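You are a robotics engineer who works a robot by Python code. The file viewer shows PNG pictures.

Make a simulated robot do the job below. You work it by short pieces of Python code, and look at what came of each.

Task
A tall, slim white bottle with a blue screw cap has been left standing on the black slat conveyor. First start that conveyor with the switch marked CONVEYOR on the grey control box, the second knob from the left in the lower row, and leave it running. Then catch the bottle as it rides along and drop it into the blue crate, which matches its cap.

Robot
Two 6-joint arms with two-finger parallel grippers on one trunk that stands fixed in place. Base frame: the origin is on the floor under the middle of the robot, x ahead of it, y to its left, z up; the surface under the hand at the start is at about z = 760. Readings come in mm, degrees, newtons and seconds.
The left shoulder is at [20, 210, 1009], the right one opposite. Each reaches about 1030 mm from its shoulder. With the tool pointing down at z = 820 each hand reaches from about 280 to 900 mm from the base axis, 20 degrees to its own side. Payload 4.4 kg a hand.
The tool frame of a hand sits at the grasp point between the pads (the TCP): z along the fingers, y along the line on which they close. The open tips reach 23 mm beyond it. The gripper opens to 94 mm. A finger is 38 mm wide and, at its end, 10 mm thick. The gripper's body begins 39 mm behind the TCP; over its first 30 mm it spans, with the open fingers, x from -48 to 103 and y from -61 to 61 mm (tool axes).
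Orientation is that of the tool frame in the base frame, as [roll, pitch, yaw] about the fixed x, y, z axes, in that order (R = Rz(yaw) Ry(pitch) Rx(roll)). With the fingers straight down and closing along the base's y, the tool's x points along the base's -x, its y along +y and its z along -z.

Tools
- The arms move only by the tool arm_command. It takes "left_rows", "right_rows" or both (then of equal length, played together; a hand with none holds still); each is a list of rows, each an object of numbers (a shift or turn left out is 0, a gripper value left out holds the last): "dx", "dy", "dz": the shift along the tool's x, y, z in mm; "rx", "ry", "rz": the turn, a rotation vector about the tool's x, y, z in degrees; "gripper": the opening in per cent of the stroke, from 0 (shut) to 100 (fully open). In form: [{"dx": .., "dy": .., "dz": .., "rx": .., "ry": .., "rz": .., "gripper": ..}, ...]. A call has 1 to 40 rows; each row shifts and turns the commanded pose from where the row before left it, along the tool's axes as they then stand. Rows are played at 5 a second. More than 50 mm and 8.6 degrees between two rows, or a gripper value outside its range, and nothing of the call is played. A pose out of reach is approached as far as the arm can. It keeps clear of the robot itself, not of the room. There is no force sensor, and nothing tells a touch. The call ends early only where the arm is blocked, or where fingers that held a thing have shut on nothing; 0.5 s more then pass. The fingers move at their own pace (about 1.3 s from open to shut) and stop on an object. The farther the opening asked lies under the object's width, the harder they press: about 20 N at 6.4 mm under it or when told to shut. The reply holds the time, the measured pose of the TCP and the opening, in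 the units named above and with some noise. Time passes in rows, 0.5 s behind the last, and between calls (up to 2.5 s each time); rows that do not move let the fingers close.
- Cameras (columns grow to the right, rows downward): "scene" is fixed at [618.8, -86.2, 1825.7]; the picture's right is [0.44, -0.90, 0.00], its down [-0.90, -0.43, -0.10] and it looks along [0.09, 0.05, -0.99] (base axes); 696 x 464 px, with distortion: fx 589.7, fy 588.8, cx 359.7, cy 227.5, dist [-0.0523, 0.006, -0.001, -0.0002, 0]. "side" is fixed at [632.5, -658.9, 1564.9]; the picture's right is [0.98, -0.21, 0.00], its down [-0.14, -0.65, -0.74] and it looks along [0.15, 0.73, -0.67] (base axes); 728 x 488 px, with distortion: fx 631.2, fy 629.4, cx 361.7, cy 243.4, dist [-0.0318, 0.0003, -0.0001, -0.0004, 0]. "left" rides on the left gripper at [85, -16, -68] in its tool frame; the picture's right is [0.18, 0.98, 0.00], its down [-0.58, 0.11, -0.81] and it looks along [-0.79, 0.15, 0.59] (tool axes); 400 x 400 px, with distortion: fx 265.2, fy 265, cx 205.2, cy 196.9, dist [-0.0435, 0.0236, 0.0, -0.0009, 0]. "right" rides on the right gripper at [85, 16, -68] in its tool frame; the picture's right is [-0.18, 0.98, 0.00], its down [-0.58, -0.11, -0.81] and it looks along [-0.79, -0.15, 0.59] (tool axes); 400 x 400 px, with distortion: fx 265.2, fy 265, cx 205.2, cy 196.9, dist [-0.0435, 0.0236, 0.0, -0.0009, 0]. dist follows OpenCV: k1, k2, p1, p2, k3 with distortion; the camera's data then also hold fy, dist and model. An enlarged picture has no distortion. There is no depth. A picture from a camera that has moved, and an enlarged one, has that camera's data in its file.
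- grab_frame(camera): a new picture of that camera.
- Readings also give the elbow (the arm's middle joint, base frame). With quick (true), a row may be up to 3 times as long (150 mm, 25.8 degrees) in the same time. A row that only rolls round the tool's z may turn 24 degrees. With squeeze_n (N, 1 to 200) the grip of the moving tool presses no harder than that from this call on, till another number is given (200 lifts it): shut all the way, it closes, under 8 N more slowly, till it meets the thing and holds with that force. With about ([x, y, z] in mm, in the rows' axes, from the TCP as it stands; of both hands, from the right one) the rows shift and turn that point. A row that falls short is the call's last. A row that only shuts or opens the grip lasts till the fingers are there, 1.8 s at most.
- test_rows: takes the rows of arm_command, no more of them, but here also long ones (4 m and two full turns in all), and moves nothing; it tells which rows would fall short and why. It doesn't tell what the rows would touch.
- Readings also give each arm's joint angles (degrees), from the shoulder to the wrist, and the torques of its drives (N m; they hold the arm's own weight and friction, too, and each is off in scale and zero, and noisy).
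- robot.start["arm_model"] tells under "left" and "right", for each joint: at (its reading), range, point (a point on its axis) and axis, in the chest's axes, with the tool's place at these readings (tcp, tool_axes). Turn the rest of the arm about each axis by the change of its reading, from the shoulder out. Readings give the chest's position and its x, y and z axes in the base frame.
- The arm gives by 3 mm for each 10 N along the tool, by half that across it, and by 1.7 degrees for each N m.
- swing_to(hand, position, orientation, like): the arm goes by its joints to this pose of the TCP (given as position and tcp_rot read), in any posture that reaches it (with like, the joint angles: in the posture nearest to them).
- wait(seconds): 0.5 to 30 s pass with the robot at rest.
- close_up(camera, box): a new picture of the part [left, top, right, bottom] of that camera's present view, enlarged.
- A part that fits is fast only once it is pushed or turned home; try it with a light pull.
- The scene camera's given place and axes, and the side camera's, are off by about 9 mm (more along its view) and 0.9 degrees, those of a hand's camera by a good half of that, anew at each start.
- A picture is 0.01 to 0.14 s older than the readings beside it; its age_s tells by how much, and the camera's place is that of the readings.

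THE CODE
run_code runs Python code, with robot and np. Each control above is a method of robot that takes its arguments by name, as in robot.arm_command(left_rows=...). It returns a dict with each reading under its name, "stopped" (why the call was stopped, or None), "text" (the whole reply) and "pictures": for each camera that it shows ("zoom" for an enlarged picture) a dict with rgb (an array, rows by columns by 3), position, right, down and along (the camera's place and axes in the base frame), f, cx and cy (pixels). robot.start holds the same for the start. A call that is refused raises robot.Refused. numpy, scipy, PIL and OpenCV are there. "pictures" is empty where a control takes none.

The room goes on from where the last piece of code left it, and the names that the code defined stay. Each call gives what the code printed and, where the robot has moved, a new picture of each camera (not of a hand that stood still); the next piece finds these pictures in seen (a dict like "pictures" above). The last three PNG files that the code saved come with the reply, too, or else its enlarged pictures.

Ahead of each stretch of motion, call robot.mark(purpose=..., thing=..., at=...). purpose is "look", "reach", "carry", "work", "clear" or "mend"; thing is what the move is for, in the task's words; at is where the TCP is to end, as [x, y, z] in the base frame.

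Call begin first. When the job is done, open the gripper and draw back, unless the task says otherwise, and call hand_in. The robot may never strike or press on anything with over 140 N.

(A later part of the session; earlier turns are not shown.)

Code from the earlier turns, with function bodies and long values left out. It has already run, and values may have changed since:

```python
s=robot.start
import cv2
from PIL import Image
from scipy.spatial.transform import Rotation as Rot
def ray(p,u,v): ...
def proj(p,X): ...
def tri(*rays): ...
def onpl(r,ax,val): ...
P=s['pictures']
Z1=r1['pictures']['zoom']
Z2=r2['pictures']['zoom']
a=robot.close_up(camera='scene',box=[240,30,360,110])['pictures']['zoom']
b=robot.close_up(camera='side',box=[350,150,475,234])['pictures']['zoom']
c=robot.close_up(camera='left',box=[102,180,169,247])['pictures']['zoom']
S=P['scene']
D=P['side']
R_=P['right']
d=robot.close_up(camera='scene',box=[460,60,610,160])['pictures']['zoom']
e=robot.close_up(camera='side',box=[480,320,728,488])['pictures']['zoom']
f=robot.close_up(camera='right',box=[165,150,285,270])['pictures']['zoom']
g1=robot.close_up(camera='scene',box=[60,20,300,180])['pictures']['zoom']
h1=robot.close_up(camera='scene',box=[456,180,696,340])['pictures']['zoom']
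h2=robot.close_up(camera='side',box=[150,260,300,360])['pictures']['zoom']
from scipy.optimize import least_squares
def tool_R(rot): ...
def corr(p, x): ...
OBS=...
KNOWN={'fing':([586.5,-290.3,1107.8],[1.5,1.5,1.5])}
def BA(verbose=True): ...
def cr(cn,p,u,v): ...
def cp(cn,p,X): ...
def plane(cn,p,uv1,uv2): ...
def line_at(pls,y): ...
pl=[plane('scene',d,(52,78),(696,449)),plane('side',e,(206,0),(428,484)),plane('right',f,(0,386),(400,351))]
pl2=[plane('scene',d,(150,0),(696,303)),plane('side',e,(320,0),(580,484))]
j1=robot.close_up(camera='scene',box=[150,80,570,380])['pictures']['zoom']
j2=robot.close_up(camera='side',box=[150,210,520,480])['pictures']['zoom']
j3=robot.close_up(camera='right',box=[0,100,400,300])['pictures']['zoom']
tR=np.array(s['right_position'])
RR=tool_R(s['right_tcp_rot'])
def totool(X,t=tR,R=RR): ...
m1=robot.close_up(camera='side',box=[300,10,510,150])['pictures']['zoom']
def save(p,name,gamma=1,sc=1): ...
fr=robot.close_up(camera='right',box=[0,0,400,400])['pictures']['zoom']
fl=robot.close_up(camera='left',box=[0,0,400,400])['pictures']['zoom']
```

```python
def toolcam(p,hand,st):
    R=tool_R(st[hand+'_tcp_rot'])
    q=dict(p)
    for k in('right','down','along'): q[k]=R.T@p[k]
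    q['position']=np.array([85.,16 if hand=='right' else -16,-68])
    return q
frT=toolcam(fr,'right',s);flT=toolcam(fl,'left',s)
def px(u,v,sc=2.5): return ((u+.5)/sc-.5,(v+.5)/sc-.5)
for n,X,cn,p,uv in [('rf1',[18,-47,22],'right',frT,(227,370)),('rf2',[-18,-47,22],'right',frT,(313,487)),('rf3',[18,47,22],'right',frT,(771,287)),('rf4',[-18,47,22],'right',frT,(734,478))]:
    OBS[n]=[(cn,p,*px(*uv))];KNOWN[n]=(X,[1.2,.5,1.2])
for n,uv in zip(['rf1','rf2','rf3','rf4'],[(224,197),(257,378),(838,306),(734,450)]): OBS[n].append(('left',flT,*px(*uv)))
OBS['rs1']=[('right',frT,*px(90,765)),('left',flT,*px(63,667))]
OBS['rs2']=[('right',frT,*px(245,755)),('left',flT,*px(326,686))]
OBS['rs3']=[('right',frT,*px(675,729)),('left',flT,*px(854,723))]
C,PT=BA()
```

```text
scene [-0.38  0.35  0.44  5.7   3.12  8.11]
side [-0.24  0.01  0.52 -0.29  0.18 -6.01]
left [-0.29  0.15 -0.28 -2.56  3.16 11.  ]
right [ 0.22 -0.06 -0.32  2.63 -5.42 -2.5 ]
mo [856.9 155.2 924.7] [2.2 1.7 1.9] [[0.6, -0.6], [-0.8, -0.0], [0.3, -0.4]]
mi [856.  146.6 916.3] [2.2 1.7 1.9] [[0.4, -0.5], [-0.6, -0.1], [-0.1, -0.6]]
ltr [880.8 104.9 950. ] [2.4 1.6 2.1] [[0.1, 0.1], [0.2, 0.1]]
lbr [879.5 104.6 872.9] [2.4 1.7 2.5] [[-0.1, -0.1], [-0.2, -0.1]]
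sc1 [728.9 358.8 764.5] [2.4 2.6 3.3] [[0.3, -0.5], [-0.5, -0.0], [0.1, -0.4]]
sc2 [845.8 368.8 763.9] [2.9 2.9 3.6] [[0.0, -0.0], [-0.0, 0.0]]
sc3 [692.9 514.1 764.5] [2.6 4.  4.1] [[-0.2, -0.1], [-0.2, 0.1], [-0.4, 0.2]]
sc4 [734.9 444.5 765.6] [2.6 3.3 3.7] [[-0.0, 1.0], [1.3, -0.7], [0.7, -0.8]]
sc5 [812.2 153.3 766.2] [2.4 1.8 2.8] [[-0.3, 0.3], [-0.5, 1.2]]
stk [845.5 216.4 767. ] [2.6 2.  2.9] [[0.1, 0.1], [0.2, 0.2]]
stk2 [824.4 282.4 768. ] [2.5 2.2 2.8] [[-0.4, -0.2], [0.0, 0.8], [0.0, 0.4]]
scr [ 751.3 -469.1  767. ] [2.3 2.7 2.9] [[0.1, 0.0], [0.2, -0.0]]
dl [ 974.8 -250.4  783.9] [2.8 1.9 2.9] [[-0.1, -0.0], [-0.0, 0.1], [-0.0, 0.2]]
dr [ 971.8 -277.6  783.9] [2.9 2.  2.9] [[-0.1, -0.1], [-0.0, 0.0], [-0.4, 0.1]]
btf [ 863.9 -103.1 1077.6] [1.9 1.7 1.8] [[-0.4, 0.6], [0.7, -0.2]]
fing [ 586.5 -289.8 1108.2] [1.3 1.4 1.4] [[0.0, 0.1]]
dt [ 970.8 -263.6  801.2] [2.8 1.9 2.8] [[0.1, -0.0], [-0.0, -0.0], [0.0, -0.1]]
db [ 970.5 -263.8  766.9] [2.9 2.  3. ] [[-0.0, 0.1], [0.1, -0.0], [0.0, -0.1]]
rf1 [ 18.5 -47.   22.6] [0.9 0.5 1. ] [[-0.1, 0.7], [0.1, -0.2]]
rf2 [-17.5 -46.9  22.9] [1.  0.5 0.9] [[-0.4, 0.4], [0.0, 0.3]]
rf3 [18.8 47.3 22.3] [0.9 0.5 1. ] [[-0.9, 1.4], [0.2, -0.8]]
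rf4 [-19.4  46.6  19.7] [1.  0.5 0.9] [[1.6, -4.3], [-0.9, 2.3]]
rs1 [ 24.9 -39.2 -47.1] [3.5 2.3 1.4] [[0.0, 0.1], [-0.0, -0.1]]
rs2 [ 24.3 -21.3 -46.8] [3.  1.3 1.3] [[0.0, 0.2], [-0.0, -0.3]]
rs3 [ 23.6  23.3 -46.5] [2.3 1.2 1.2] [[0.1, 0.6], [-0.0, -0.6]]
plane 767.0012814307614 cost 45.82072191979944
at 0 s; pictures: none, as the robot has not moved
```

```python
OBS['rf4']=OBS['rf4'][1:]
C,PT=BA()
AM=s['arm_model'];CH=np.array([0,0,1009.])
def fk(hand,q,full=False):
    m=AM[hand];R=np.eye(3);t=np.zeros(3);pts=[];axs=[]
    for i in range(7):
        ax=np.array(m['axis'][i]);p=np.array(m['point'][i])
        pts.append(R@p+t+CH);axs.append(R@ax)
        if i==2: continue
        Ri=Rot.from_rotvec(ax/np.linalg.norm(ax)*np.radians(q[i]-m['at'][i])).as_matrix()
        t=t+R@(p-Ri@p);R=R@Ri
    T=R@np.array(m['tcp'])+t+CH;RT=R@np.array(m['tool_axes']).T
    return (T,RT,pts,axs) if full else (T,RT)
IDX=[0,1,3,4,5,6]
def ik(hand,T,R,q0):
    rg=np.array(AM[hand]['range'])[IDX]
    def res(x):
        q=np.zeros(7);q[IDX]=x;t,r=fk(hand,q)
        return np.concatenate([t-T,Rot.from_matrix(r@R.T).as_rotvec()*300])
    so=least_squares(res,np.clip(np.array(q0,float)[IDX],rg[:,0]+.1,rg[:,1]-.1),bounds=(rg[:,0],rg[:,1]),max_nfev=80)
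    q=np.zeros(7);q[IDX]=so.x
    return q,np.linalg.norm(so.fun)
def allik(hand,T,R,n=30):
    rg=np.array(AM[hand]['range']);out=[];rs=np.random.RandomState(0)
    for _ in range(n):
        q0=rs.uniform(rg[:,0],rg[:,1]);q0[0]*=.3
        q,e_=ik(hand,T,R,q0)
        if e_<.5 and not any(np.abs(q-o).max()<2 for o in out): out.append(q)
    return out
def aim(yaw,pitch):
    # fingers pointing along yaw, pitched down; camera side up
    return Rot.from_euler('ZY',[yaw,pitch],degrees=True).as_matrix()@np.array([[0,0,1],[0,-1,0],[1,0,0.]]).T
print(aim(0,90).round(2), tool_R(s['left_tcp_rot']).round(2))
np.set_printoptions(suppress=True,precision=1,linewidth=160)
for nm,R in(('cam up',aim(-4.75,15)),('cam down',aim(-4.75,15)@np.diag([-1,-1,1]))):
    print(nm)
    for q in allik('left',np.array([851,144,913.]),R): print(' L',q,fk('left',q,True)[2][3])
    for q in allik('right',np.array([995,-380,860.]),R): print(' R',q,fk('right',q,True)[2][3])
```

```text
scene [-0.3   0.4   0.4   5.72  4.18  7.66]
side [-0.32  0.06  0.41 -0.48 -0.86 -6.42]
left [-0.24  0.14 -0.38 -2.59  3.47 10.9 ]
right [ 0.26 -0.03 -0.06  1.68 -3.89 -1.52]
mo [857.5 154.9 924.6] [2.3 1.7 1.9] [[0.6, -0.6], [-0.7, -0.0], [0.2, -0.4]]
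mi [856.6 146.4 916.1] [2.3 1.7 1.9] [[0.3, -0.5], [-0.5, -0.1], [-0.2, -0.7]]
ltr [881.4 104.7 950. ] [2.4 1.6 2.2] [[0.0, 0.0], [0.1, 0.1]]
lbr [880.2 104.3 872.7] [2.4 1.7 2.5] [[-0.1, -0.1], [-0.2, -0.1]]
sc1 [729.5 358.9 763.2] [2.4 2.7 3.3] [[0.3, -0.5], [-0.5, -0.0], [0.1, -0.3]]
sc2 [846.7 369.  762.7] [2.9 2.9 3.6] [[-0.0, 0.0], [0.0, -0.0]]
sc3 [693.5 514.8 762.6] [2.7 4.  4.2] [[-0.2, -0.1], [-0.2, 0.1], [-0.5, 0.1]]
sc4 [735.6 444.9 764. ] [2.7 3.3 3.7] [[-0.1, 0.9], [1.2, -0.6], [0.6, -0.8]]
sc5 [813.1 153.  765.4] [2.4 1.8 2.8] [[-0.2, 0.3], [-0.3, 1.3]]
stk [846.4 216.2 766.1] [2.6 2.  2.9] [[0.1, 0.1], [0.3, 0.3]]
stk2 [825.2 282.4 767.1] [2.6 2.2 2.9] [[-0.4, -0.2], [0.0, 0.8], [0.1, 0.5]]
scr [ 752.6 -470.1  766.1] [2.3 2.7 2.9] [[-0.1, -0.1], [-0.3, 0.1]]
dl [ 975.8 -250.9  784.6] [2.9 1.9 2.9] [[0.0, 0.0], [-0.0, 0.0], [0.1, 0.1]]
dr [ 972.9 -278.2  784.6] [2.9 2.  3. ] [[-0.0, -0.1], [-0.1, 0.0], [-0.2, 0.1]]
btf [ 864.2 -103.5 1078.3] [1.9 1.7 1.9] [[-0.4, 0.6], [0.7, -0.2]]
fing [ 586.9 -289.8 1108.1] [1.3 1.4 1.4] [[-0.0, 0.1]]
dt [ 971.7 -264.2  801.9] [2.8 1.9 2.8] [[0.1, 0.0], [-0.0, -0.0], [0.2, -0.2]]
db [ 971.5 -264.3  767.5] [2.9 2.  3.1] [[0.0, 0.1], [0.1, -0.1], [0.1, -0.2]]
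rf1 [ 18.3 -47.1  21.9] [0.9 0.5 1. ] [[0.2, -0.2], [-0.0, 0.2]]
rf2 [-17.6 -47.   22.3] [1.  0.5 0.9] [[0.1, -0.3], [-0.1, 0.5]]
rf3 [18.2 47.  21.9] [0.9 0.5 1. ] [[0.1, 0.1], [-0.2, -0.1]]
rf4 [-18.1  47.   21.7] [1.  0.5 1. ] [[-0.2, -0.2]]
rs1 [ 25.7 -38.7 -48. ] [3.5 2.3 1.5] [[-0.0, -0.2], [0.0, 0.2]]
rs2 [ 25.4 -21.1 -47.8] [3.  1.3 1.4] [[-0.0, -0.0], [0.0, 0.0]]
rs3 [ 25.3  21.8 -47.7] [2.3 1.3 1.2] [[0.0, 0.2], [-0.0, -0.2]]
plane 766.1160627163066 cost 24.6464718068099
[[ 1.  0.  0.]
 [ 0. -1.  0.]
 [ 0.  0. -1.]] [[-1. -0.  0.]
 [-0.  1. -0.]
 [ 0. -0. -1.]]
cam up
 L [ -8.6  57.5   0.   85.5  14.9 -38.  150. ] [ 431.6  225.4 1234.2]
 R [10.3 78.4  0.  23.7 60.4  0.8 99. ] [ 478.7 -306.7 1031.1]
 R [  8.   77.6   0.   32.7  12.1  -8.  147.9] [ 481.  -290.8 1043.6]
cam down
 L [ -8.6  57.5   0.   85.5  14.9 -38.  -30. ] [ 431.6  225.4 1234.2]
 R [  8.   77.6   0.   32.7  12.1  -8.  -32.1] [ 481.  -290.8 1043.6]
 R [ 10.3  78.4   0.   23.7  60.4   0.8 -81. ] [ 478.7 -306.7 1031.1]
at 0 s; pictures: none, as the robot has not moved
```

```python
YAW=-4.75
n_=np.array([np.cos(np.radians(YAW)),np.sin(np.radians(YAW)),0]);t_=np.array([-n_[1],n_[0],0]);ez=np.array([0,0,1.])
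def rotn(deg): return Rot.from_rotvec(n_*deg,degrees=True).as_matrix()   # + is clockwise seen from the robot
for tilt in(0,10,15,20,25):
    print('tilt',tilt)
    for ang in(-45,-22,0,22,45,50):
        R=rotn(ang)@aim(YAW,tilt)
        q,e_=ik('left',np.array([851,143,913.]),R@np.diag([-1,-1,1]),[-8,57,0,85,15,-38,-30])
        q6=(q[6]+360)%360-180
        print('  ',ang,q[:6],round(q6,1),round(e_,2))
# knob geometry in panel coordinates
pan=(PT['ltr']@n_+PT['lbr']@n_)/2
print('panel n',pan,PT['btf']@n_,'front',PT['mo']@n_,PT['mi']@n_)
def onn(r,val):
    o,d_=r;X=o+d_*(val-o@n_)/(d_@n_);return np.array([X@n_,X@t_,X[2]])
for uv in[(96,76),(342,115),(314,323),(42,298)]: print('label',onn(cr('left',c,*uv),pan))
fr_=PT['mo']@n_
for uv in[(160,131),(186,120),(251,198),(226,212),(237,197),(212,168)]: print('blade',onn(cr('left',c,*uv),fr_+1))
for uv in[(141,205),(252,195),(197,248)]: print('disc',onn(cr('left',c,*uv),pan-9))
print('blade root',tri(cr('scene',a,256,222),cr('side',b,308,207)))
```

```text
tilt 0
   -45 [ -7.6  61.    0.   88.    3.7 -57.4] -156.9 0.0
   -22 [ -7.6  61.    0.   88.    3.7 -57.4] -179.9 0.0
   0 [ -7.6  61.    0.   88.    3.7 -57.4] 158.1 0.0
   22 [ -7.6  61.    0.   88.    3.7 -57.4] 136.1 0.0
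   45 [ -7.6  61.    0.   88.    3.7 -57.4] 113.1 0.0
   50 [ -7.6  61.    0.   88.    3.7 -57.4] 108.1 0.0
tilt 10
   -45 [ -6.4  58.5   0.   89.3  -3.1 -47.2] -152.8 0.0
   -22 [ -7.5  58.3   0.   88.1   3.7 -44.8] 180.0 0.0
   0 [ -8.4  58.5   0.   86.8  10.3 -44.7] 153.7 0.0
   22 [ -9.1  59.1   0.   85.7  15.6 -46.7] 128.3 0.0
   45 [ -9.7  60.1   0.   84.9  18.6 -50.5] 103.8 0.0
   50 [ -9.8  60.3   0.   84.8  18.9 -51.5] 98.7 0.0
tilt 15
   -45 [ -5.8  57.5   0.   89.6  -7.4 -42.1] -149.9 0.0
   -22 [ -7.4  57.2   0.   87.6   3.7 -38.2] 179.9 0.0
   0 [ -8.7  57.5   0.   85.4  15.  -38. ] 149.9 0.0
   22 [ -9.7  58.4   0.   83.7  23.2 -41.3] 122.4 0.0
   45 [-10.5  59.8   0.   82.7  27.  -47.5] 97.7 0.0
   50 [-10.6  60.2   0.   82.5  27.2 -49. ] 92.8 0.0
tilt 20
   -45 [ -5.2  56.6   0.   89.8 -12.7 -37.2] -145.9 0.0
   -22 [ -7.3  56.2   0.   86.8   3.8 -31.4] 179.7 0.0
   0 [ -8.9  56.7   0.   83.3  21.4 -31. ] 144.1 0.0
   22 [-10.1  57.9   0.   81.1  32.6 -36.3] 114.2 0.0
   45 [-11.1  59.7   0.   80.1  36.  -45. ] 90.5 0.0
   50 [-11.3  60.2   0.   80.   36.  -47.1] 86.0 0.0
tilt 25
   -45 [ -4.5  55.8   0.   89.8 -19.4 -32.6] -140.6 0.0
   -22 [ -7.3  55.5   0.   85.5   4.  -24.4] 179.4 0.0
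   0 [ -8.8  56.1   0.   80.2  31.5 -23.9] 134.4 0.0
   22 [-10.1  57.5   0.   78.   44.3 -31.9] 103.3 0.0
   45 [-11.5  59.7   0.   77.3  45.6 -43.3] 82.4 0.0
   50 [-11.7  60.3   0.   77.2  45.  -45.9] 78.6 0.0
panel n 869.1630858751668 869.7688904445799 front 841.7139817198357 841.5777073994353
label [869.2 176.9 872.4]
label [869.2 253.  872.2]
label [869.2 252.8 946.9]
label [869.2 177.3 950.2]
blade [842.7 200.9 906.4]
blade [842.7 207.4 901.2]
blade [842.7 229.1 924.1]
blade [842.7 223.  929.9]
blade [842.7 225.3 924.5]
blade [842.7 217.  916.1]
disc [860.2 198.8 921.2]
disc [860.2 229.3 912.3]
disc [860.2 216.5 932.7]
blade root (array([876.9, 155.8, 924.5]), [0.7, 0.7])
at 0 s; pictures: none, as the robot has not moved
```

```python
def N(X): X=np.array(X);return np.array([X@n_,X@t_,X[2]])
def W(n,t,z): return n*n_+t*t_+z*ez
# bottle axis + radius from silhouette rays
sil=[('right',f,142,95),('right',f,238,85),('right',f,145,200),('right',f,249,200),('scene',d,245,313),('scene',d,305,245),('scene',d,440,392),('scene',d,492,338),('side',e,178,318),('side',e,208,235),('side',e,315,395),('side',e,345,335)]
def rs_(x):
    out=[]
    for cn,p,u,v in sil:
        o,d_=cr(cn,p,u,v);m=np.cross(d_,ez);m/=np.linalg.norm(m);out.append(abs((np.array([x[0],x[1],0])-o)@m)-x[2])
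    return out
so=least_squares(rs_,[1004,-268,34]);B=so.x;print('bottle',B,np.array(so.fun),N([B[0],B[1],0]))
def zat(r,rad):
    o,d_=r;h=np.linalg.norm(d_[:2]);D_=(B[:2]-o[:2])@d_[:2]/h
    return o[2]+d_[2]/h*(D_-rad), np.cross(np.append(B[:2]-o[:2],0),np.append(d_[:2]/h,0))[2]
for nm,uv,rad in[('base front',(189,42),B[2]-2),('shoulder',(146,212),0),('shoulder',(249,208),0),('neck',(172,256),0),('neck',(227,253),0),('cap side',(172,288),0),('cap side',(232,286),0),('cap top',(202,288),0),('cap bottom front',(201,254),18),('ring bottom front',(200,247),18)]:
    print(nm,np.array(zat(cr('right',f,*uv),rad)))
# beam lower edge, assuming it runs along the line
ob=[('scene',d,52,78),('scene',d,696,449),('side',e,206,0),('side',e,428,484),('right',f,0,386),('right',f,400,351),('right',f,0,356),('right',f,400,333)]
for cn,p,u,v in ob:
    r=cr(cn,p,u,v);print(cn,[onn(r,nn) for nn in(965,975)])
BN=N([B[0],B[1],0])
FL=np.diag([-1,-1,1.])
for z,pitch in((925,0),(925,5),(925,10),(845,10),(845,25),(845,32)):
    print('z',z,'pitch',pitch)
    for t in(-120,-200,-280,-340,-400,-460):
        yaw=YAW+np.degrees(np.arctan2(t+207,985))*.7
        sols=[q for q in allik('right',W(BN[0]-5,t,z),aim(yaw,pitch)@FL,8)]
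        print('  ',t,round(yaw,1),[list(q[IDX].round().astype(int).tolist()) for q in sols])
```

```text
bottle [1007.7 -268.5   36.5] [ 0.3  0.5 -1.4  0.8 -1.2  0.9  3.4 -1.7 -0.4 -0.9 -0.5  0.2] [1026.4 -184.1    0. ]
base front [738.1   1.3]
shoulder [867.  -34.5]
shoulder [867.7  36.7]
neck [901.9 -17.3]
neck [901.4  19.5]
cap side [925.9 -17.9]
cap side [926.3  21.2]
cap top [926.4   1.7]
cap bottom front [911.4   2.2]
ring bottom front [906.1   1.7]
scene [array([ 965. ,  -32.5, 1003.4]), array([975. , -32.2, 979.5])]
scene [array([ 965. , -266.8,  996.5]), array([ 975. , -273.4,  972.4])]
side [array([ 965. , -155.6, 1004.2]), array([ 975. , -139.5,  984.1])]
side [array([ 965. , -365.4, 1002.4]), array([ 975. , -356.8,  982.2])]
right [array([ 965. , -294.6, 1013.2]), array([ 975. , -297.3, 1009.1])]
right [array([ 965. ,  -77.5, 1002.4]), array([975. , -75.4, 998. ])]
right [array([ 965. , -296.2,  995.6]), array([ 975. , -298.9,  991.1])]
right [array([965. , -75.7, 992. ]), array([975. , -73.5, 987.5])]
z 925 pitch 0
   -120 -1.2 [[-3, 78, 40, 10, -28, -29]]
   -200 -4.5 [[1, 75, 42, 6, -29, -26]]
   -280 -7.7 [[6, 74, 42, 3, -28, -23]]
   -340 -10.1 [[9, 74, 39, 1, -26, -20]]
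   -400 -12.5 [[13, 75, 34, -2, -23, -18]]
   -460 -14.8 [[16, 80, 21, -7, -16, -12]]
z 925 pitch 5
   -120 -1.2 [[-4, 77, 38, 18, -21, -37]]
   -200 -4.5 [[1, 74, 41, 13, -22, -32]]
   -280 -7.7 [[5, 73, 41, 10, -22, -29]]
   -340 -10.1 [[9, 73, 38, 7, -20, -26]]
   -400 -12.5 [[12, 74, 32, 4, -16, -24]]
   -460 -14.8 [[16, 79, 19, 0, -9, -19]]
z 925 pitch 10
   -120 -1.2 [[-3, 76, 34, 36, -13, -55]]
   -200 -4.5 [[1, 73, 38, 27, -15, -46]]
   -280 -7.7 [[5, 72, 37, 23, -14, -42]]
   -340 -10.1 [[9, 72, 34, 22, -11, -41]]
   -400 -12.5 [[13, 74, 24, 33, -5, -52]]
   -460 -14.8 []
z 845 pitch 10
   -120 -1.2 [[-2, 83, 31, 23, -17, -42]]
   -200 -4.5 [[2, 81, 35, 16, -18, -35]]
   -280 -7.7 [[7, 79, 34, 12, -17, -31]]
   -340 -10.1 [[10, 80, 31, 10, -15, -29]]
   -400 -12.5 [[14, 83, 22, 8, -9, -27]]
   -460 -14.8 []
z 845 pitch 25
   -120 -1.2 [[6, 83, 23, 148, -8, -168]]
   -200 -4.5 [[10, 80, 27, 151, -5, -172]]
   -280 -7.7 []
   -340 -10.1 []
   -400 -12.5 [[13, 89, 8, -29, 14, 10]]
   -460 -14.8 []
z 845 pitch 32
   -120 -1.2 [[3, 80, 43, -107, 10, 90]]
   -200 -4.5 [[8, 77, 45, -114, 8, 96]]
   -280 -7.7 [[12, 76, 43, -110, 7, 90]]
   -340 -10.1 [[14, 77, 40, -90, 7, 71]]
   -400 -12.5 []
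   -460 -14.8 []
at 0 s; pictures: none, as the robot has not moved
```

```python
def boxpts(lo,hi,st=8):
    g=[np.linspace(l,h,max(2,int((h-l)/st)+1)) for l,h in zip(lo,hi)]
    X=np.stack(np.meshgrid(*g,indexing='ij'),-1).reshape(-1,3)
    m=np.zeros(len(X),bool)
    for i in range(3): m|=(X[:,i]==g[i][0])|(X[:,i]==g[i][-1])
    return X[m]
def cylpts(p0,p1,r,st=10):
    p0=np.array(p0,float);p1=np.array(p1,float);ax=p1-p0;L=np.linalg.norm(ax);ax/=L
    u=np.cross(ax,[.3,.5,.8]);u/=np.linalg.norm(u);v=np.cross(ax,u)
    A=np.linspace(0,2*np.pi,28,endpoint=False)
    return np.concatenate([p0+ax*l+r*(np.outer(np.cos(A),u)+np.outer(np.sin(A),v)) for l in np.linspace(0,L,int(L/st)+2)])
def handparts(hand,q,w=94):
    T,R,pts,axs=fk(hand,q,True);sg=1 if hand=='right' else -1
    loc={'fing':np.concatenate([boxpts([-19,w/2,-39],[19,w/2+10,23]),boxpts([-19,-w/2-10,-39],[19,-w/2,23]),boxpts([-20,w/2,-45],[20,w/2+14,5]),boxpts([-20,-w/2-14,-45],[20,-w/2,5])]),
     'body':boxpts([-28,-47,-105],[28,47,-39]),'xbox':boxpts([-50,-22,-112],[-26,22,-60]),
     'cam':np.concatenate([boxpts([68,sg*16-18,-92],[108,sg*16+18,-50]),boxpts([30,-12,-112],[80,12,-80])]),
     'neck':cylpts([0,0,-105],[0,0,-177],40)}
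    out={k:T+v@R.T for k,v in loc.items()}
    a5=axs[5]*sg
    out['wrist']=cylpts(pts[5]-47*a5,pts[5]+117*a5,46)
    out['fore']=cylpts(pts[4],pts[5]+70.5*a5,42)
    return out
def sdbox(X,lo,hi):
    c_=(np.array(lo)+hi)/2;h=(np.array(hi)-lo)/2;q=np.abs(X-c_)-h
    return np.linalg.norm(np.maximum(q,0),axis=1)+np.minimum(q.max(1),0)
cl1=onpl(cr('scene',j1,150,185),2,862);cl2=onpl(cr('scene',j1,260,40),2,862)
cu=(cl2-cl1)/np.linalg.norm(cl2-cl1);cv_=np.array([-cu[1],cu[0],0])
CU=[onpl(cr('scene',j1,180,285),2,862)@cu,onpl(cr('scene',j1,500,158),2,862)@cu];CV=[onpl(cr('scene',j1,490,302),2,862)@cv_,cl1@cv_]
print('crate',cu,CU,CV,'centre',np.mean(CU)*cu+np.mean(CV)*cv_)
def obst(X):
    Y=np.stack([X@n_,X@t_,X[:,2]],1);U=np.stack([X@cu,X@cv_,X[:,2]],1)
    o={'box':sdbox(Y,[869,-33,862],[967,357,1080]),'beam':sdbox(Y,[963,-2000,997],[1400,2000,1080]),
       'table':sdbox(Y,[595,-2000,700],[844,900,767]),'belt':sdbox(Y,[844,-2000,600],[1300,900,740]),
       'estop':sdbox(Y,[820,0,995],[869,55,1045]),'btn':sdbox(Y,[852,-15,870],[869,65,970]),
       'knobs':np.min([sdbox(Y,[840,t-20,z-20],[869,t+20,z+20]) for t,z in((315,915),(115,915),(215,1018),(315,1018),(115,1018))],0),
       'cup':sdbox(Y,[650,380,760],[820,540,900]),'heater':sdbox(Y,[640,550,760],[830,780,930]),
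       'crate':np.min([sdbox(U,[CU[0],CV[0],766],[CU[0]+16,CV[1],863]),sdbox(U,[CU[1]-16,CV[0],766],[CU[1],CV[1],863]),sdbox(U,[CU[0],CV[0],766],[CU[1],CV[0]+16,863]),sdbox(U,[CU[0],CV[1]-16,766],[CU[1],CV[1],863])],0)}
    return o
def clear(hand,qs,w=94,extra=None,top=4):
    best={}
    for i,q in enumerate(qs):
        parts=handparts(hand,q,w if np.isscalar(w) else w[i])
        if extra is not None:
            T,R=fk(hand,q);parts['load']=T+extra@R.T
        for k,X in parts.items():
            for on,dv in obst(X).items():
                m=float(dv.min())
                if m<best.get((k,on),(1e9,))[0]: best[(k,on)]=(round(m,1),i)
    return sorted([(v,k) for k,v in best.items()])[:top]
qL0=np.array(s['left_joint angles']);qR0=np.array(s['right_joint angles'])
KN=np.array([849.5,215,914.5])
def Rz(a_): return Rot.from_euler('z',a_,degrees=True).as_matrix()
TILT=9
def knobpose(roll,back=0):
    R=aim(YAW,TILT)@FL@Rz(roll)
    return W(*KN)-R[:,2]*15.5-n_*back+ez*back*.16,R
TL,RL=knobpose(45,45)
qL1,e_=ik('left',TL,RL,[-8,57,0,85,15,-38,-70]);print(qL1,e_,TL,RL[:,0])
print('L swing',clear('left',[qL0+(qL1-qL0)*u for u in np.linspace(0,1,21)]))
qs=[ik('left',*knobpose(r_),qL1)[0] for r_ in np.linspace(45,140,11)];print(qs[0],qs[-1])
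print('L turn',clear('left',qs,50))
TR,RRw=W(895,-300,930),aim(-9,4)@FL
qR1,e_=ik('right',TR,RRw,[5,73,0,41,10,-22,-29]);print(qR1,e_,TR)
qs=[qR0+(qR1-qR0)*u for u in np.linspace(0,1,21)]
print('R swing',clear('right',qs));print(np.array([N(fk('right',q)[0]) for q in qs[::2]]))
```

```text
crate [ 1.  -0.2  0. ] [np.float64(548.2640122221887), np.float64(862.0700648953075)] [np.float64(-97.41715559356709), np.float64(271.8129344429419)] centre [709.1 -44.5   0. ]
[ -8.8  54.1   0.   97.2   9.4 -51.5 -69.9] 6.410285426692215e-13 [804.3 148.9 924.1] [-0.1  0.7 -0.7]
L swing [((3.8, 20), ('fing', 'crate')), ((15.6, 20), ('body', 'crate')), ((20.9, 16), ('cam', 'crate')), ((25.1, 17), ('fing', 'knobs'))]
[ -8.3  58.1   0.   87.6   9.5 -46.  -70.7] [  -8.3   58.1    0.    87.6    9.5  -46.  -165.7]
L turn [((5.9, 8), ('fing', 'box')), ((10.3, 6), ('body', 'crate')), ((12.8, 10), ('xbox', 'crate')), ((16.6, 5), ('fing', 'crate'))]
[  6.7  55.4   0.   81.9   4.2 -46.7 -22.7] 3.7114510851312904e-13 [ 867.1 -373.1  930. ]
R swing [((29.8, 16), ('cam', 'crate')), ((55.5, 17), ('fing', 'beam')), ((58.8, 20), ('cam', 'table')), ((71.4, 20), ('fing', 'crate'))]
[[ 604.1 -184.  1131.9]
 [ 646.4 -170.3 1103.4]
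 [ 688.2 -161.1 1077.8]
 [ 729.  -157.3 1055. ]
 [ 767.8 -159.8 1034.4]
 [ 803.4 -168.8 1015.7]
 [ 834.8 -184.4  998.1]
 [ 860.7 -206.3  981.3]
 [ 880.  -233.6  964.5]
 [ 891.7 -265.4  947.6]
 [ 895.  -300.   930. ]]
at 0 s; pictures: none, as the robot has not moved
```

```python
def rpy(R): return Rot.from_matrix(R).as_euler('xyz',degrees=True).tolist()
TR,RRw=W(895,-300,942),aim(-9,4)@FL
qR1,e_=ik('right',TR,RRw,qR1)
TL,RL=knobpose(45,50);TL=TL+ez*22
qL1,e_=ik('left',TL,RL,qL1)
cR=clear('right',[qR0+(qR1-qR0)*u for u in np.linspace(0,1,21)]);cL=clear('left',[qL0+(qL1-qL0)*u for u in np.linspace(0,1,21)])
print(cR,cL)
assert cR[0][0][0]>15 and cL[0][0][0]>15
robot.mark(purpose='reach',thing='white bottle with the blue screw cap',at=TR.tolist())
o1=robot.swing_to(hand='right',position=TR.tolist(),orientation=rpy(RRw),like=qR1.tolist())
print(o1['text'])
if not o1['stopped']:
    robot.mark(purpose='reach',thing='switch marked CONVEYOR',at=TL.tolist())
    o2=robot.swing_to(hand='left',position=TL.tolist(),orientation=rpy(RL),like=qL1.tolist())
    print(o2['text'])
    GF=[]
    for cam in('scene','scene','side','side','left','right'):
        g=robot.grab_frame(camera=cam);GF.append(g);print(cam,g.get('t'),g['pictures'][cam]['age_s'],list(g.keys()) if len(GF)==1 else '')
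    print(g['text'])
```

```text
[((36.3, 17), ('cam', 'crate')), ((50.7, 17), ('fing', 'beam')), ((70.8, 20), ('cam', 'table')), ((80.3, 20), ('fing', 'crate'))] [((23.0, 19), ('fing', 'knobs')), ((26.6, 20), ('fing', 'crate')), ((31.1, 16), ('cam', 'crate')), ((37.9, 20), ('body', 'crate'))]
t: 3.7
left_position: [543.9, 206.6, 1100.4]
left_tcp_rot: [-180.0, 0.0, -180.0]
left_gripper_width: 93.9
left_joint angles: [-17.3, 19.5, 0.0, 108.8, -22.2, 59.9, 29.9]
left_joint torques: [-8.01, -21.56, -1.79, -8.8, -1.03, 0.24, 0.11]
left_elbow: [207.1, 300.4, 1428.0]
right_position: [866.9, -372.8, 942.0]
right_tcp_rot: [179.1, 85.8, 170.1]
right_gripper_width: 93.8
right_joint angles: [6.4, 54.2, 0.0, 82.1, 4.9, -45.6, -23.1]
right_joint torques: [-10.49, -36.7, -0.95, -9.35, -1.01, -1.4, -0.05]
right_elbow: [420.6, -334.3, 1219.5]
chest position: [0.4, -0.2, 1009.1]
chest axes: [[1.0, 0.0, 0.0], [0.0, 1.0, 0.0], [0.0, 0.0, 1.0]]
t: 7.5
left_position: [798.8, 149.2, 946.9]
left_tcp_rot: [102.8, 44.6, 94.2]
left_gripper_width: 93.9
left_joint angles: [-9.5, 51.6, 0.0, 98.4, 10.5, -50.2, -70.3]
left_joint torques: [-11.65, -34.77, -1.66, -6.85, -1.03, -1.11, 0.11]
left_elbow: [406.6, 240.9, 1273.7]
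right_position: [867.1, -372.7, 942.1]
right_tcp_rot: [178.9, 85.9, 169.8]
right_gripper_width: 93.8
right_joint angles: [6.4, 54.2, 0.0, 82.1, 4.9, -45.5, -23.1]
right_joint torques: [-10.25, -36.94, -0.7, -8.95, -1.23, -1.35, 0.07]
right_elbow: [420.6, -334.3, 1219.5]
chest position: [0.4, -0.2, 1009.1]
chest axes: [[1.0, 0.0, 0.0], [0.0, 1.0, 0.0], [0.0, 0.0, 1.0]]
scene None 0.107 ['stopped', 'text', 'taken', 'pictures']
scene None 0.107 
side None 0.114 
side None 0.114 
left None 0.034 
right None 0.036 
taken
at 7 s; pictures: scene, right, left, side
```

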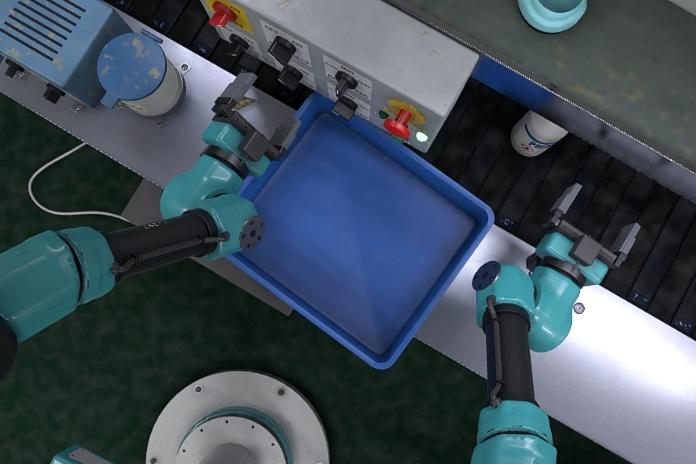

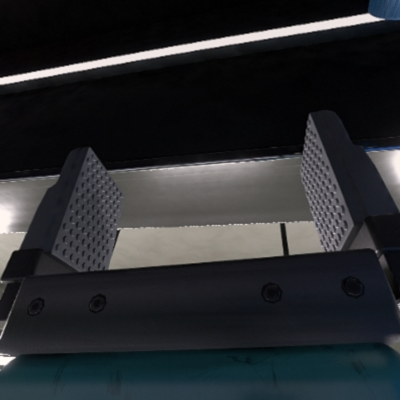

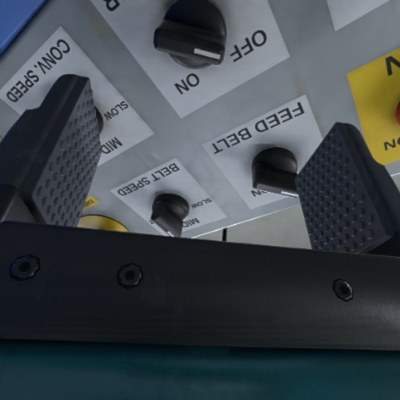

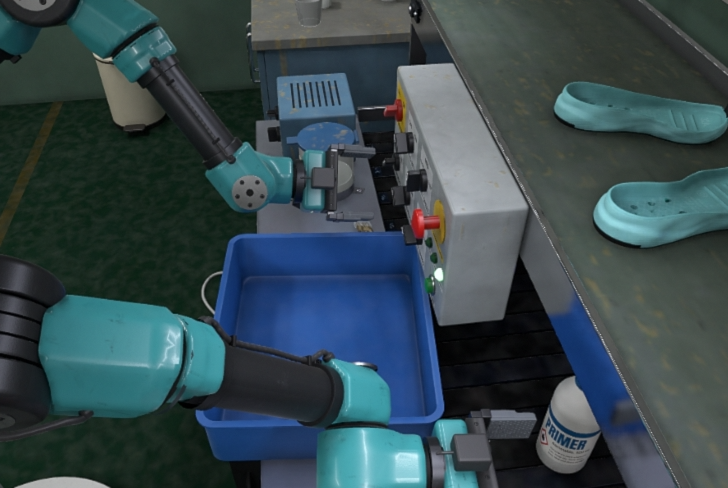

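```python
print(g['taken'],repr(o2['t']),repr(o1['t']),{k:v for k,v in g['pictures']['right'].items() if k!='rgb'})
print([m for m in dir(robot) if not m.startswith('_')])
n1=robot.close_up(camera='left',box=[115,0,295,180])['pictures']['zoom']
n2=robot.close_up(camera='scene',box=[490,100,670,280])['pictures']['zoom']
n3=robot.close_up(camera='side',box=[430,360,622,488])['pictures']['zoom']
save(n1,'n1.png',0.6,2.5);save(n2,'n2.png',0.6,2);save(n3,'n3.png',0.6,1)
print(n2['rgb'].shape,n3['rgb'].shape)
for k in('mo','mi','ltr'): print(k,(cp('left',n1,PT[k])+.5)*2.5-.5)
```

```text
7.5 3.7 {'position': array([ 796.2, -344.6,  863.6]), 'right': array([0.2, 1. , 0.2]), 'down': array([-0.8,  0. ,  0.6]), 'along': array([ 0.6, -0.2,  0.7]), 'f': 265.2, 'cx': 205.2, 'cy': 196.9, 'fy': 265.0, 'dist': array([-0.,  0.,  0., -0.,  0.]), 'model': 'radial', 'age_s': 0.036}
['Refused', 'start']
(460, 696, 3) (485, 728, 3)
mo [[541.6 294.6]]
mi [[400.8 260.8]]
ltr [[337.2 632.5]]
at 7 s; pictures: n1.png, n2.png, n3.png
```

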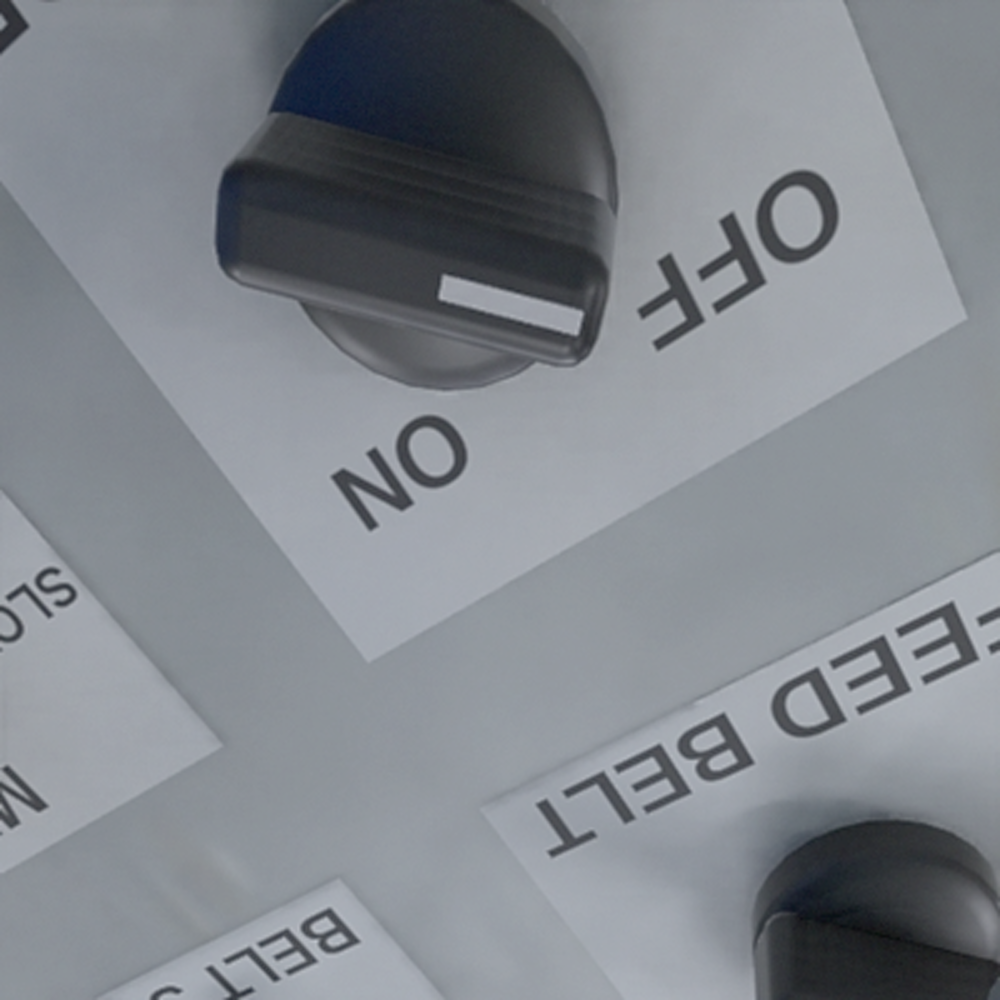

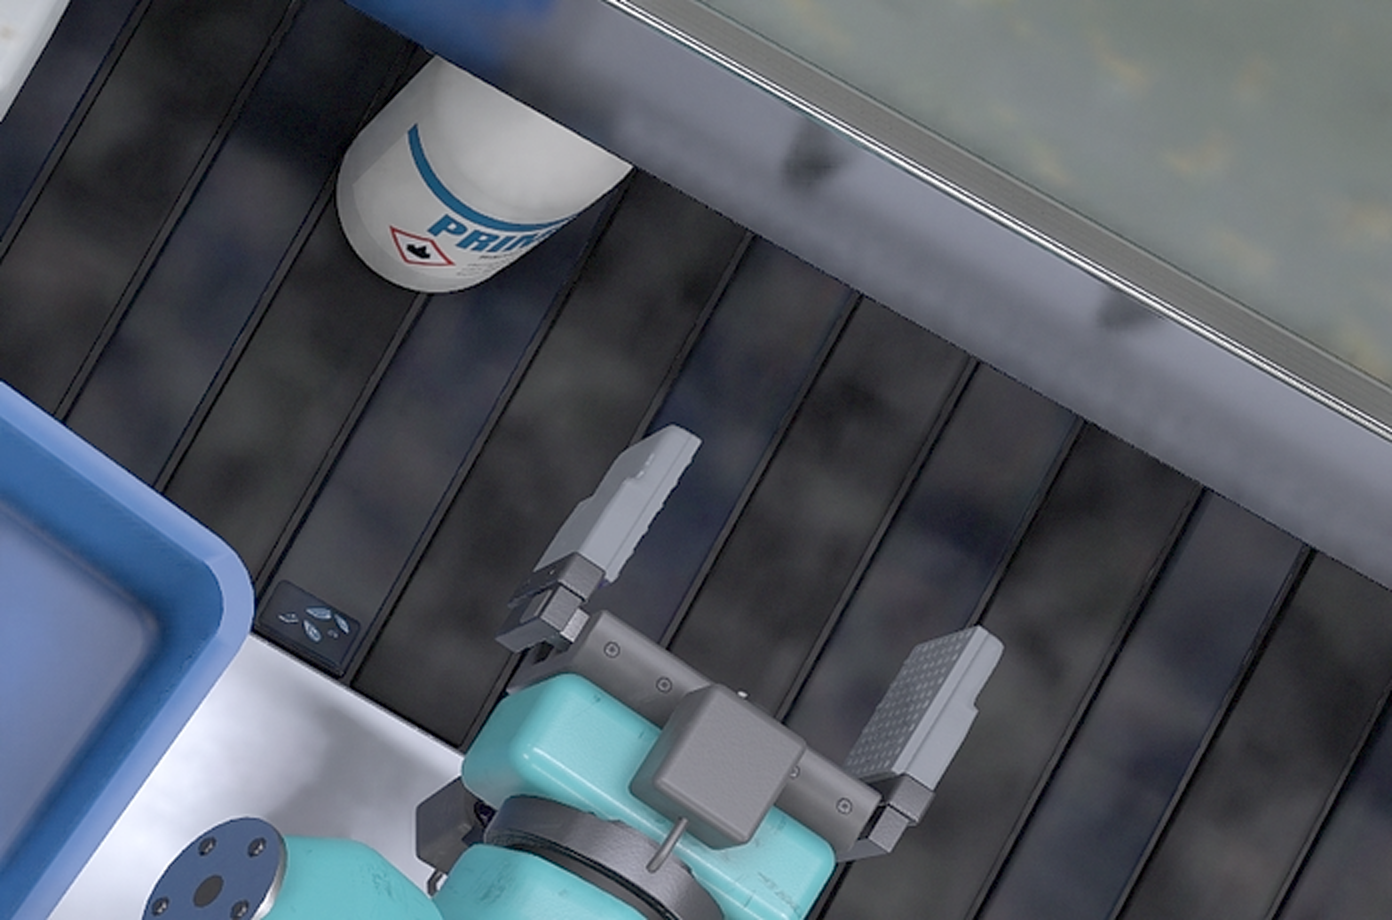

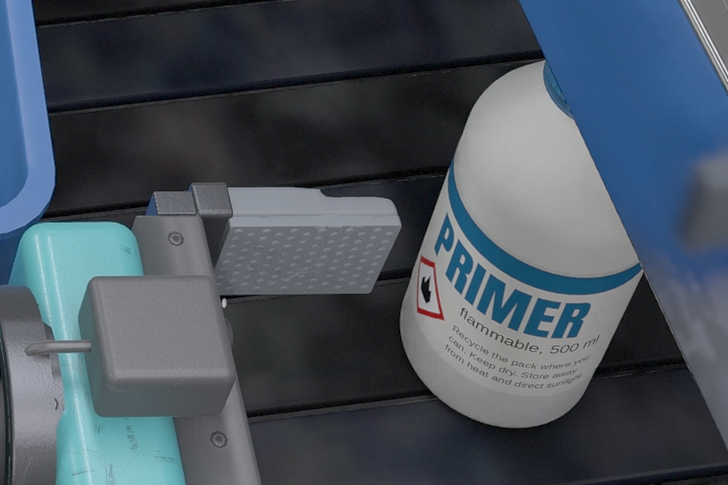

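```python
TRm=np.array(o2['right_position']);RRm=tool_R(o2['right_tcp_rot']);TLm=np.array(o2['left_position']);RLm=tool_R(o2['left_tcp_rot'])
print('cam offs',totool(n1['position'],TLm,RLm),totool(g['pictures']['right']['position'],TRm,RRm),totool(P['left']['position'],np.array(s['left_position']),tool_R(s['left_tcp_rot'])))
for y in(39,21.5,-21.5,-39):
    X=TRm+RRm@[-25.5,y,-47.8];print(y,(cp('scene',n2,X)+.5)*2-.5,cp('side',n3,X))
OBS['mo'].append(('left',n1,*px(581,324)));OBS['mi'].append(('left',n1,*px(440,287)));OBS['ltr'].append(('left',n1,*px(369,662)))
OBS['ltl']=[('left',c,314,323),('left',n1,*px(967,318))]
for nm,y,ob_ in(('w1',39,[('scene',n2,*px(612,649,2)),('side',n3,176,238)]),('w3',-21.5,[('scene',n2,*px(794,772,2)),('side',n3,219,439)]),('w4',-39,[('scene',n2,*px(844,805,2))])):
    OBS[nm]=ob_;KNOWN[nm]=(TRm+RRm@[-25.5,y,-47.8],[1.5,1.,1.5])
OBS['tipL']=[('scene',n2,*px(701,440,2)),('side',n3,400,222)];KNOWN['tipL']=(TRm+RRm@[-18,47,22],[1.2,1,1.2])
OBS['tipR']=[('scene',n2,*px(977,626,2))];KNOWN['tipR']=(TRm+RRm@[-18,-47,22],[1.2,1,1.2])
C,PT=BA()
so=least_squares(rs_,[1004,-268,34]);B=so.x;BN=N([B[0],B[1],0]);print('bottle',B,BN)
for nm,uv,rad in[('base front',(189,42),B[2]-2),('shoulder',(146,212),0),('shoulder',(249,208),0),('neck',(172,256),0),('neck',(227,253),0),('cap top',(202,288),0),('cap bottom front',(201,254),19)]:
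    print(nm,np.array(zat(cr('right',f,*uv),rad)))
for k in('mo','mi','ltr','ltl','lbr'):print(k,N(PT[k]))
fr_=PT['mo']@n_
for uv in[(217,215),(603,312),(420,205),(400,332)]: print('blade',onn(cr('left',n1,*px(*uv)),fr_+2.5))
n4=robot.close_up(camera='right',box=[330,0,400,70])['pictures']['zoom']
print('cap in right cam',cp('right',n4,[[B[0],B[1],926],[B[0],B[1],911]]))
save(n4,'n4.png',.6,1.5)
save(g['pictures']['right'],'n5.png',.5,2)
```

```text
cam offs [ 85.1 -15.4 -68.6] [ 83.6  16.4 -68.6] [ 85.5 -16.3 -67.4]
39 [[604.2 634.2]] [[176.5 232.9]]
21.5 [[655.3 668.5]] [[188.2 287.4]]
-21.5 [[781.4 753.1]] [[219.1 430.9]]
-39 [[832.8 787.6]] [[232.6 493.4]]
scene [-0.4  0.5  0.1  3.   1.6 10.8]
side [-0.1 -0.   0.1 -1.1  0.6 -7. ]
left [-0.5  0.3 -0.5 -3.2  3.1 10.9]
right [ 0.2  0.5 -0.3  0.8 -3.9 -0.6]
mo [855.6 156.6 927.5] [1.2 0.9 0.9] [[0.6, -0.5], [-0.7, -0.2], [0.4, -0.3], [-0.4, -0.1]]
mi [854.8 148.1 919. ] [1.2 0.9 0.9] [[0.4, -0.4], [-0.5, -0.3], [0.1, -0.6], [-0.3, -0.1]]
ltr [879.1 106.7 953.9] [1.1 0.9 1.1] [[-0.1, 0.2], [-0.1, 1.0], [-0.4, -0.6]]
lbr [878.5 106.3 876.1] [1.3 1.  1.8] [[-0.0, -0.0], [-0.1, -0.1]]
sc1 [727.2 357.6 768.4] [1.7 1.6 2. ] [[0.3, -0.4], [-0.4, -0.1], [-0.0, -0.4]]
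sc2 [843.5 368.  768.4] [1.8 1.9 2.3] [[0.1, -0.2], [-0.3, 0.1]]
sc3 [690.4 510.9 769.3] [2.  2.4 2.6] [[-0.2, -0.0], [-0.2, 0.3], [-0.3, 0.5]]
sc4 [732.7 442.5 770. ] [1.9 2.  2.3] [[-0.1, 1.0], [1.2, -0.5], [0.6, -0.6]]
sc5 [811.6 154.3 769.4] [1.4 1.1 1.7] [[-0.2, 0.2], [-0.4, 1.0]]
stk [844.4 217.2 770.2] [1.6 1.2 1.8] [[0.1, 0.0], [0.3, -0.1]]
stk2 [822.9 282.7 771.3] [1.6 1.4 1.6] [[-0.4, -0.3], [-0.0, 0.9], [0.1, 0.2]]
scr [ 754.6 -465.7  769.4] [1.1 1.2 1.9] [[-0.1, 0.5], [0.4, 1.3]]
dl [ 977.2 -246.8  783.7] [1.1 0.7 1.7] [[0.1, 0.0], [0.0, -0.0], [0.0, -0.2]]
dr [ 974.5 -274.1  783.5] [1.1 0.7 1.7] [[0.0, -0.0], [0.0, -0.1], [-0.3, -0.3]]
btf [ 864.2  -99.7 1077.9] [0.9 1.  1.4] [[-0.6, 0.9], [1.1, -0.3]]
fing [ 586.2 -289.7 1108.3] [1.1 1.3 1.3] [[0.1, 0.1]]
dt [ 973.3 -260.1  800.9] [1.1 0.7 1.6] [[0.2, 0.1], [0.0, -0.2], [0.2, -0.6]]
db [ 973.  -260.3  766.5] [1.2 0.8 1.7] [[0.1, 0.1], [0.1, -0.2], [0.0, -0.4]]
rf1 [ 17.9 -47.1  21.8] [0.8 0.4 1. ] [[-0.3, -0.4], [0.3, 0.3]]
rf2 [-18.  -47.   22.3] [1.  0.4 0.9] [[-0.5, -0.4], [0.1, 0.5]]
rf3 [18.1 46.9 22.1] [0.9 0.5 1. ] [[0.4, 0.1], [-0.2, -0.1]]
rf4 [-18.1  47.   21.7] [1.  0.5 1. ] [[-0.1, -0.2]]
rs1 [ 23.5 -40.1 -47.1] [3.5 2.2 1.4] [[-0.0, -0.1], [0.0, 0.1]]
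rs2 [ 24.3 -21.6 -47.3] [3.  1.2 1.3] [[0.0, 0.0], [-0.0, -0.0]]
rs3 [ 25.6  21.3 -47.6] [2.3 1.3 1.1] [[0.0, 0.3], [-0.0, -0.3]]
ltl [879.8 181.7 952.3] [1.9 1.  1.1] [[0.3, 0.1], [-0.2, 0.1]]
w1 [ 827.2 -326.7  971.1] [0.7 0.5 1. ] [[0.2, -0.3], [-0.2, 0.1]]
w3 [ 817.4 -387.5  971.6] [0.7 0.6 1. ] [[-0.1, -0.5], [-0.2, 0.1]]
w4 [ 814.9 -404.5  971.1] [0.8 0.7 1.4] [[-0.1, -0.2]]
tipL [ 897.8 -328.9  959. ] [0.7 0.6 0.9] [[0.2, -0.1], [-0.2, 0.3]]
tipR [ 882.6 -423.4  958.8] [0.8 0.7 1.1] [[-0.2, -0.1]]
plane 770.0072226258012 cost 35.9148671203115
bottle [1009.4 -264.1   36.5] [1027.8 -179.6    0. ]
base front [737.3   1.5]
shoulder [866.2 -34.5]
shoulder [867.1  36.8]
neck [901.2 -17.4]
neck [900.8  19.5]
cap top [925.8   1.6]
cap bottom front [911.3   2.1]
mo [839.7 226.9 927.5]
mi [839.6 218.4 919. ]
ltr [867.3 179.2 953.9]
ltl [861.7 253.9 952.3]
lbr [866.6 178.7 876.1]
blade [842.2 205.1 905.4]
blade [842.2 228.6 928.6]
blade [842.2 220.  913.8]
blade [842.2 212.8 920.8]
cap in right cam [[ 427.6   34.1]
 [ 486.5 -141.6]]
at 7 s; pictures: n4.png, n5.png
```

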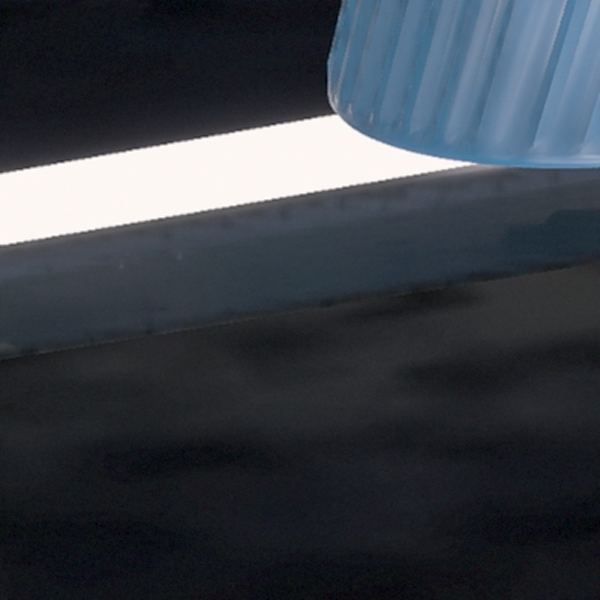

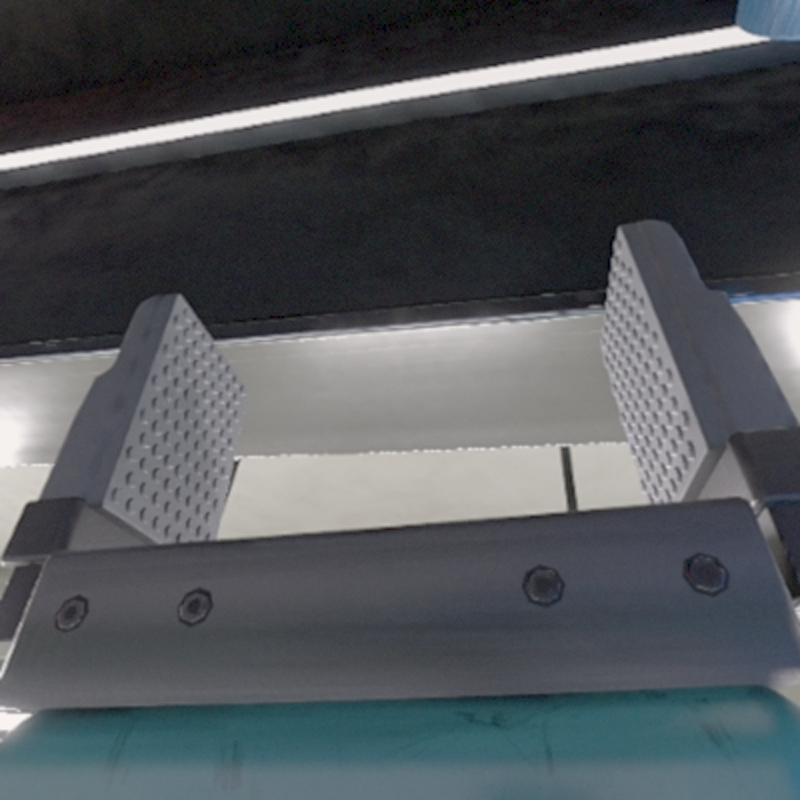

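```python
import time
A_=np.linspace(0,2*np.pi,90)
uv=(cp('right',n4,np.stack([B[0]+19*np.cos(A_),B[1]+19*np.sin(A_),926+0*A_],1))+.5)*1.5-.5
print('cap rim predicted: left',uv[uv[:,0].argmin()],'low',uv[uv[:,1].argmax()],'(seen 327,95 / 560,168); px per mm',n4['f']*1.5/200)
w0=time.time()
def wt():
    r=robot.wait(seconds=.5);print('t',r['t'],round(time.time()-w0,2));return r
wt();wt();wt()
for i in range(6):
    g_=robot.grab_frame(camera='scene');print(g_['pictures']['scene']['age_s'],round(time.time()-w0,2))
wt();time.sleep(1.0);st=wt()
```

```text
cap rim predicted: left [343.3  73.1] low [600.9 147. ] (seen 327,95 / 560,168); px per mm 10.988249999999999
t 8.0 0.26
t 8.5 0.5
t 9.0 0.84
0.109 1.63
0.109 2.01
0.109 2.35
0.109 2.71
0.109 3.14
0.109 3.57
t 9.5 3.83
t 10.0 5.16
at 10 s; pictures: scene, side
```

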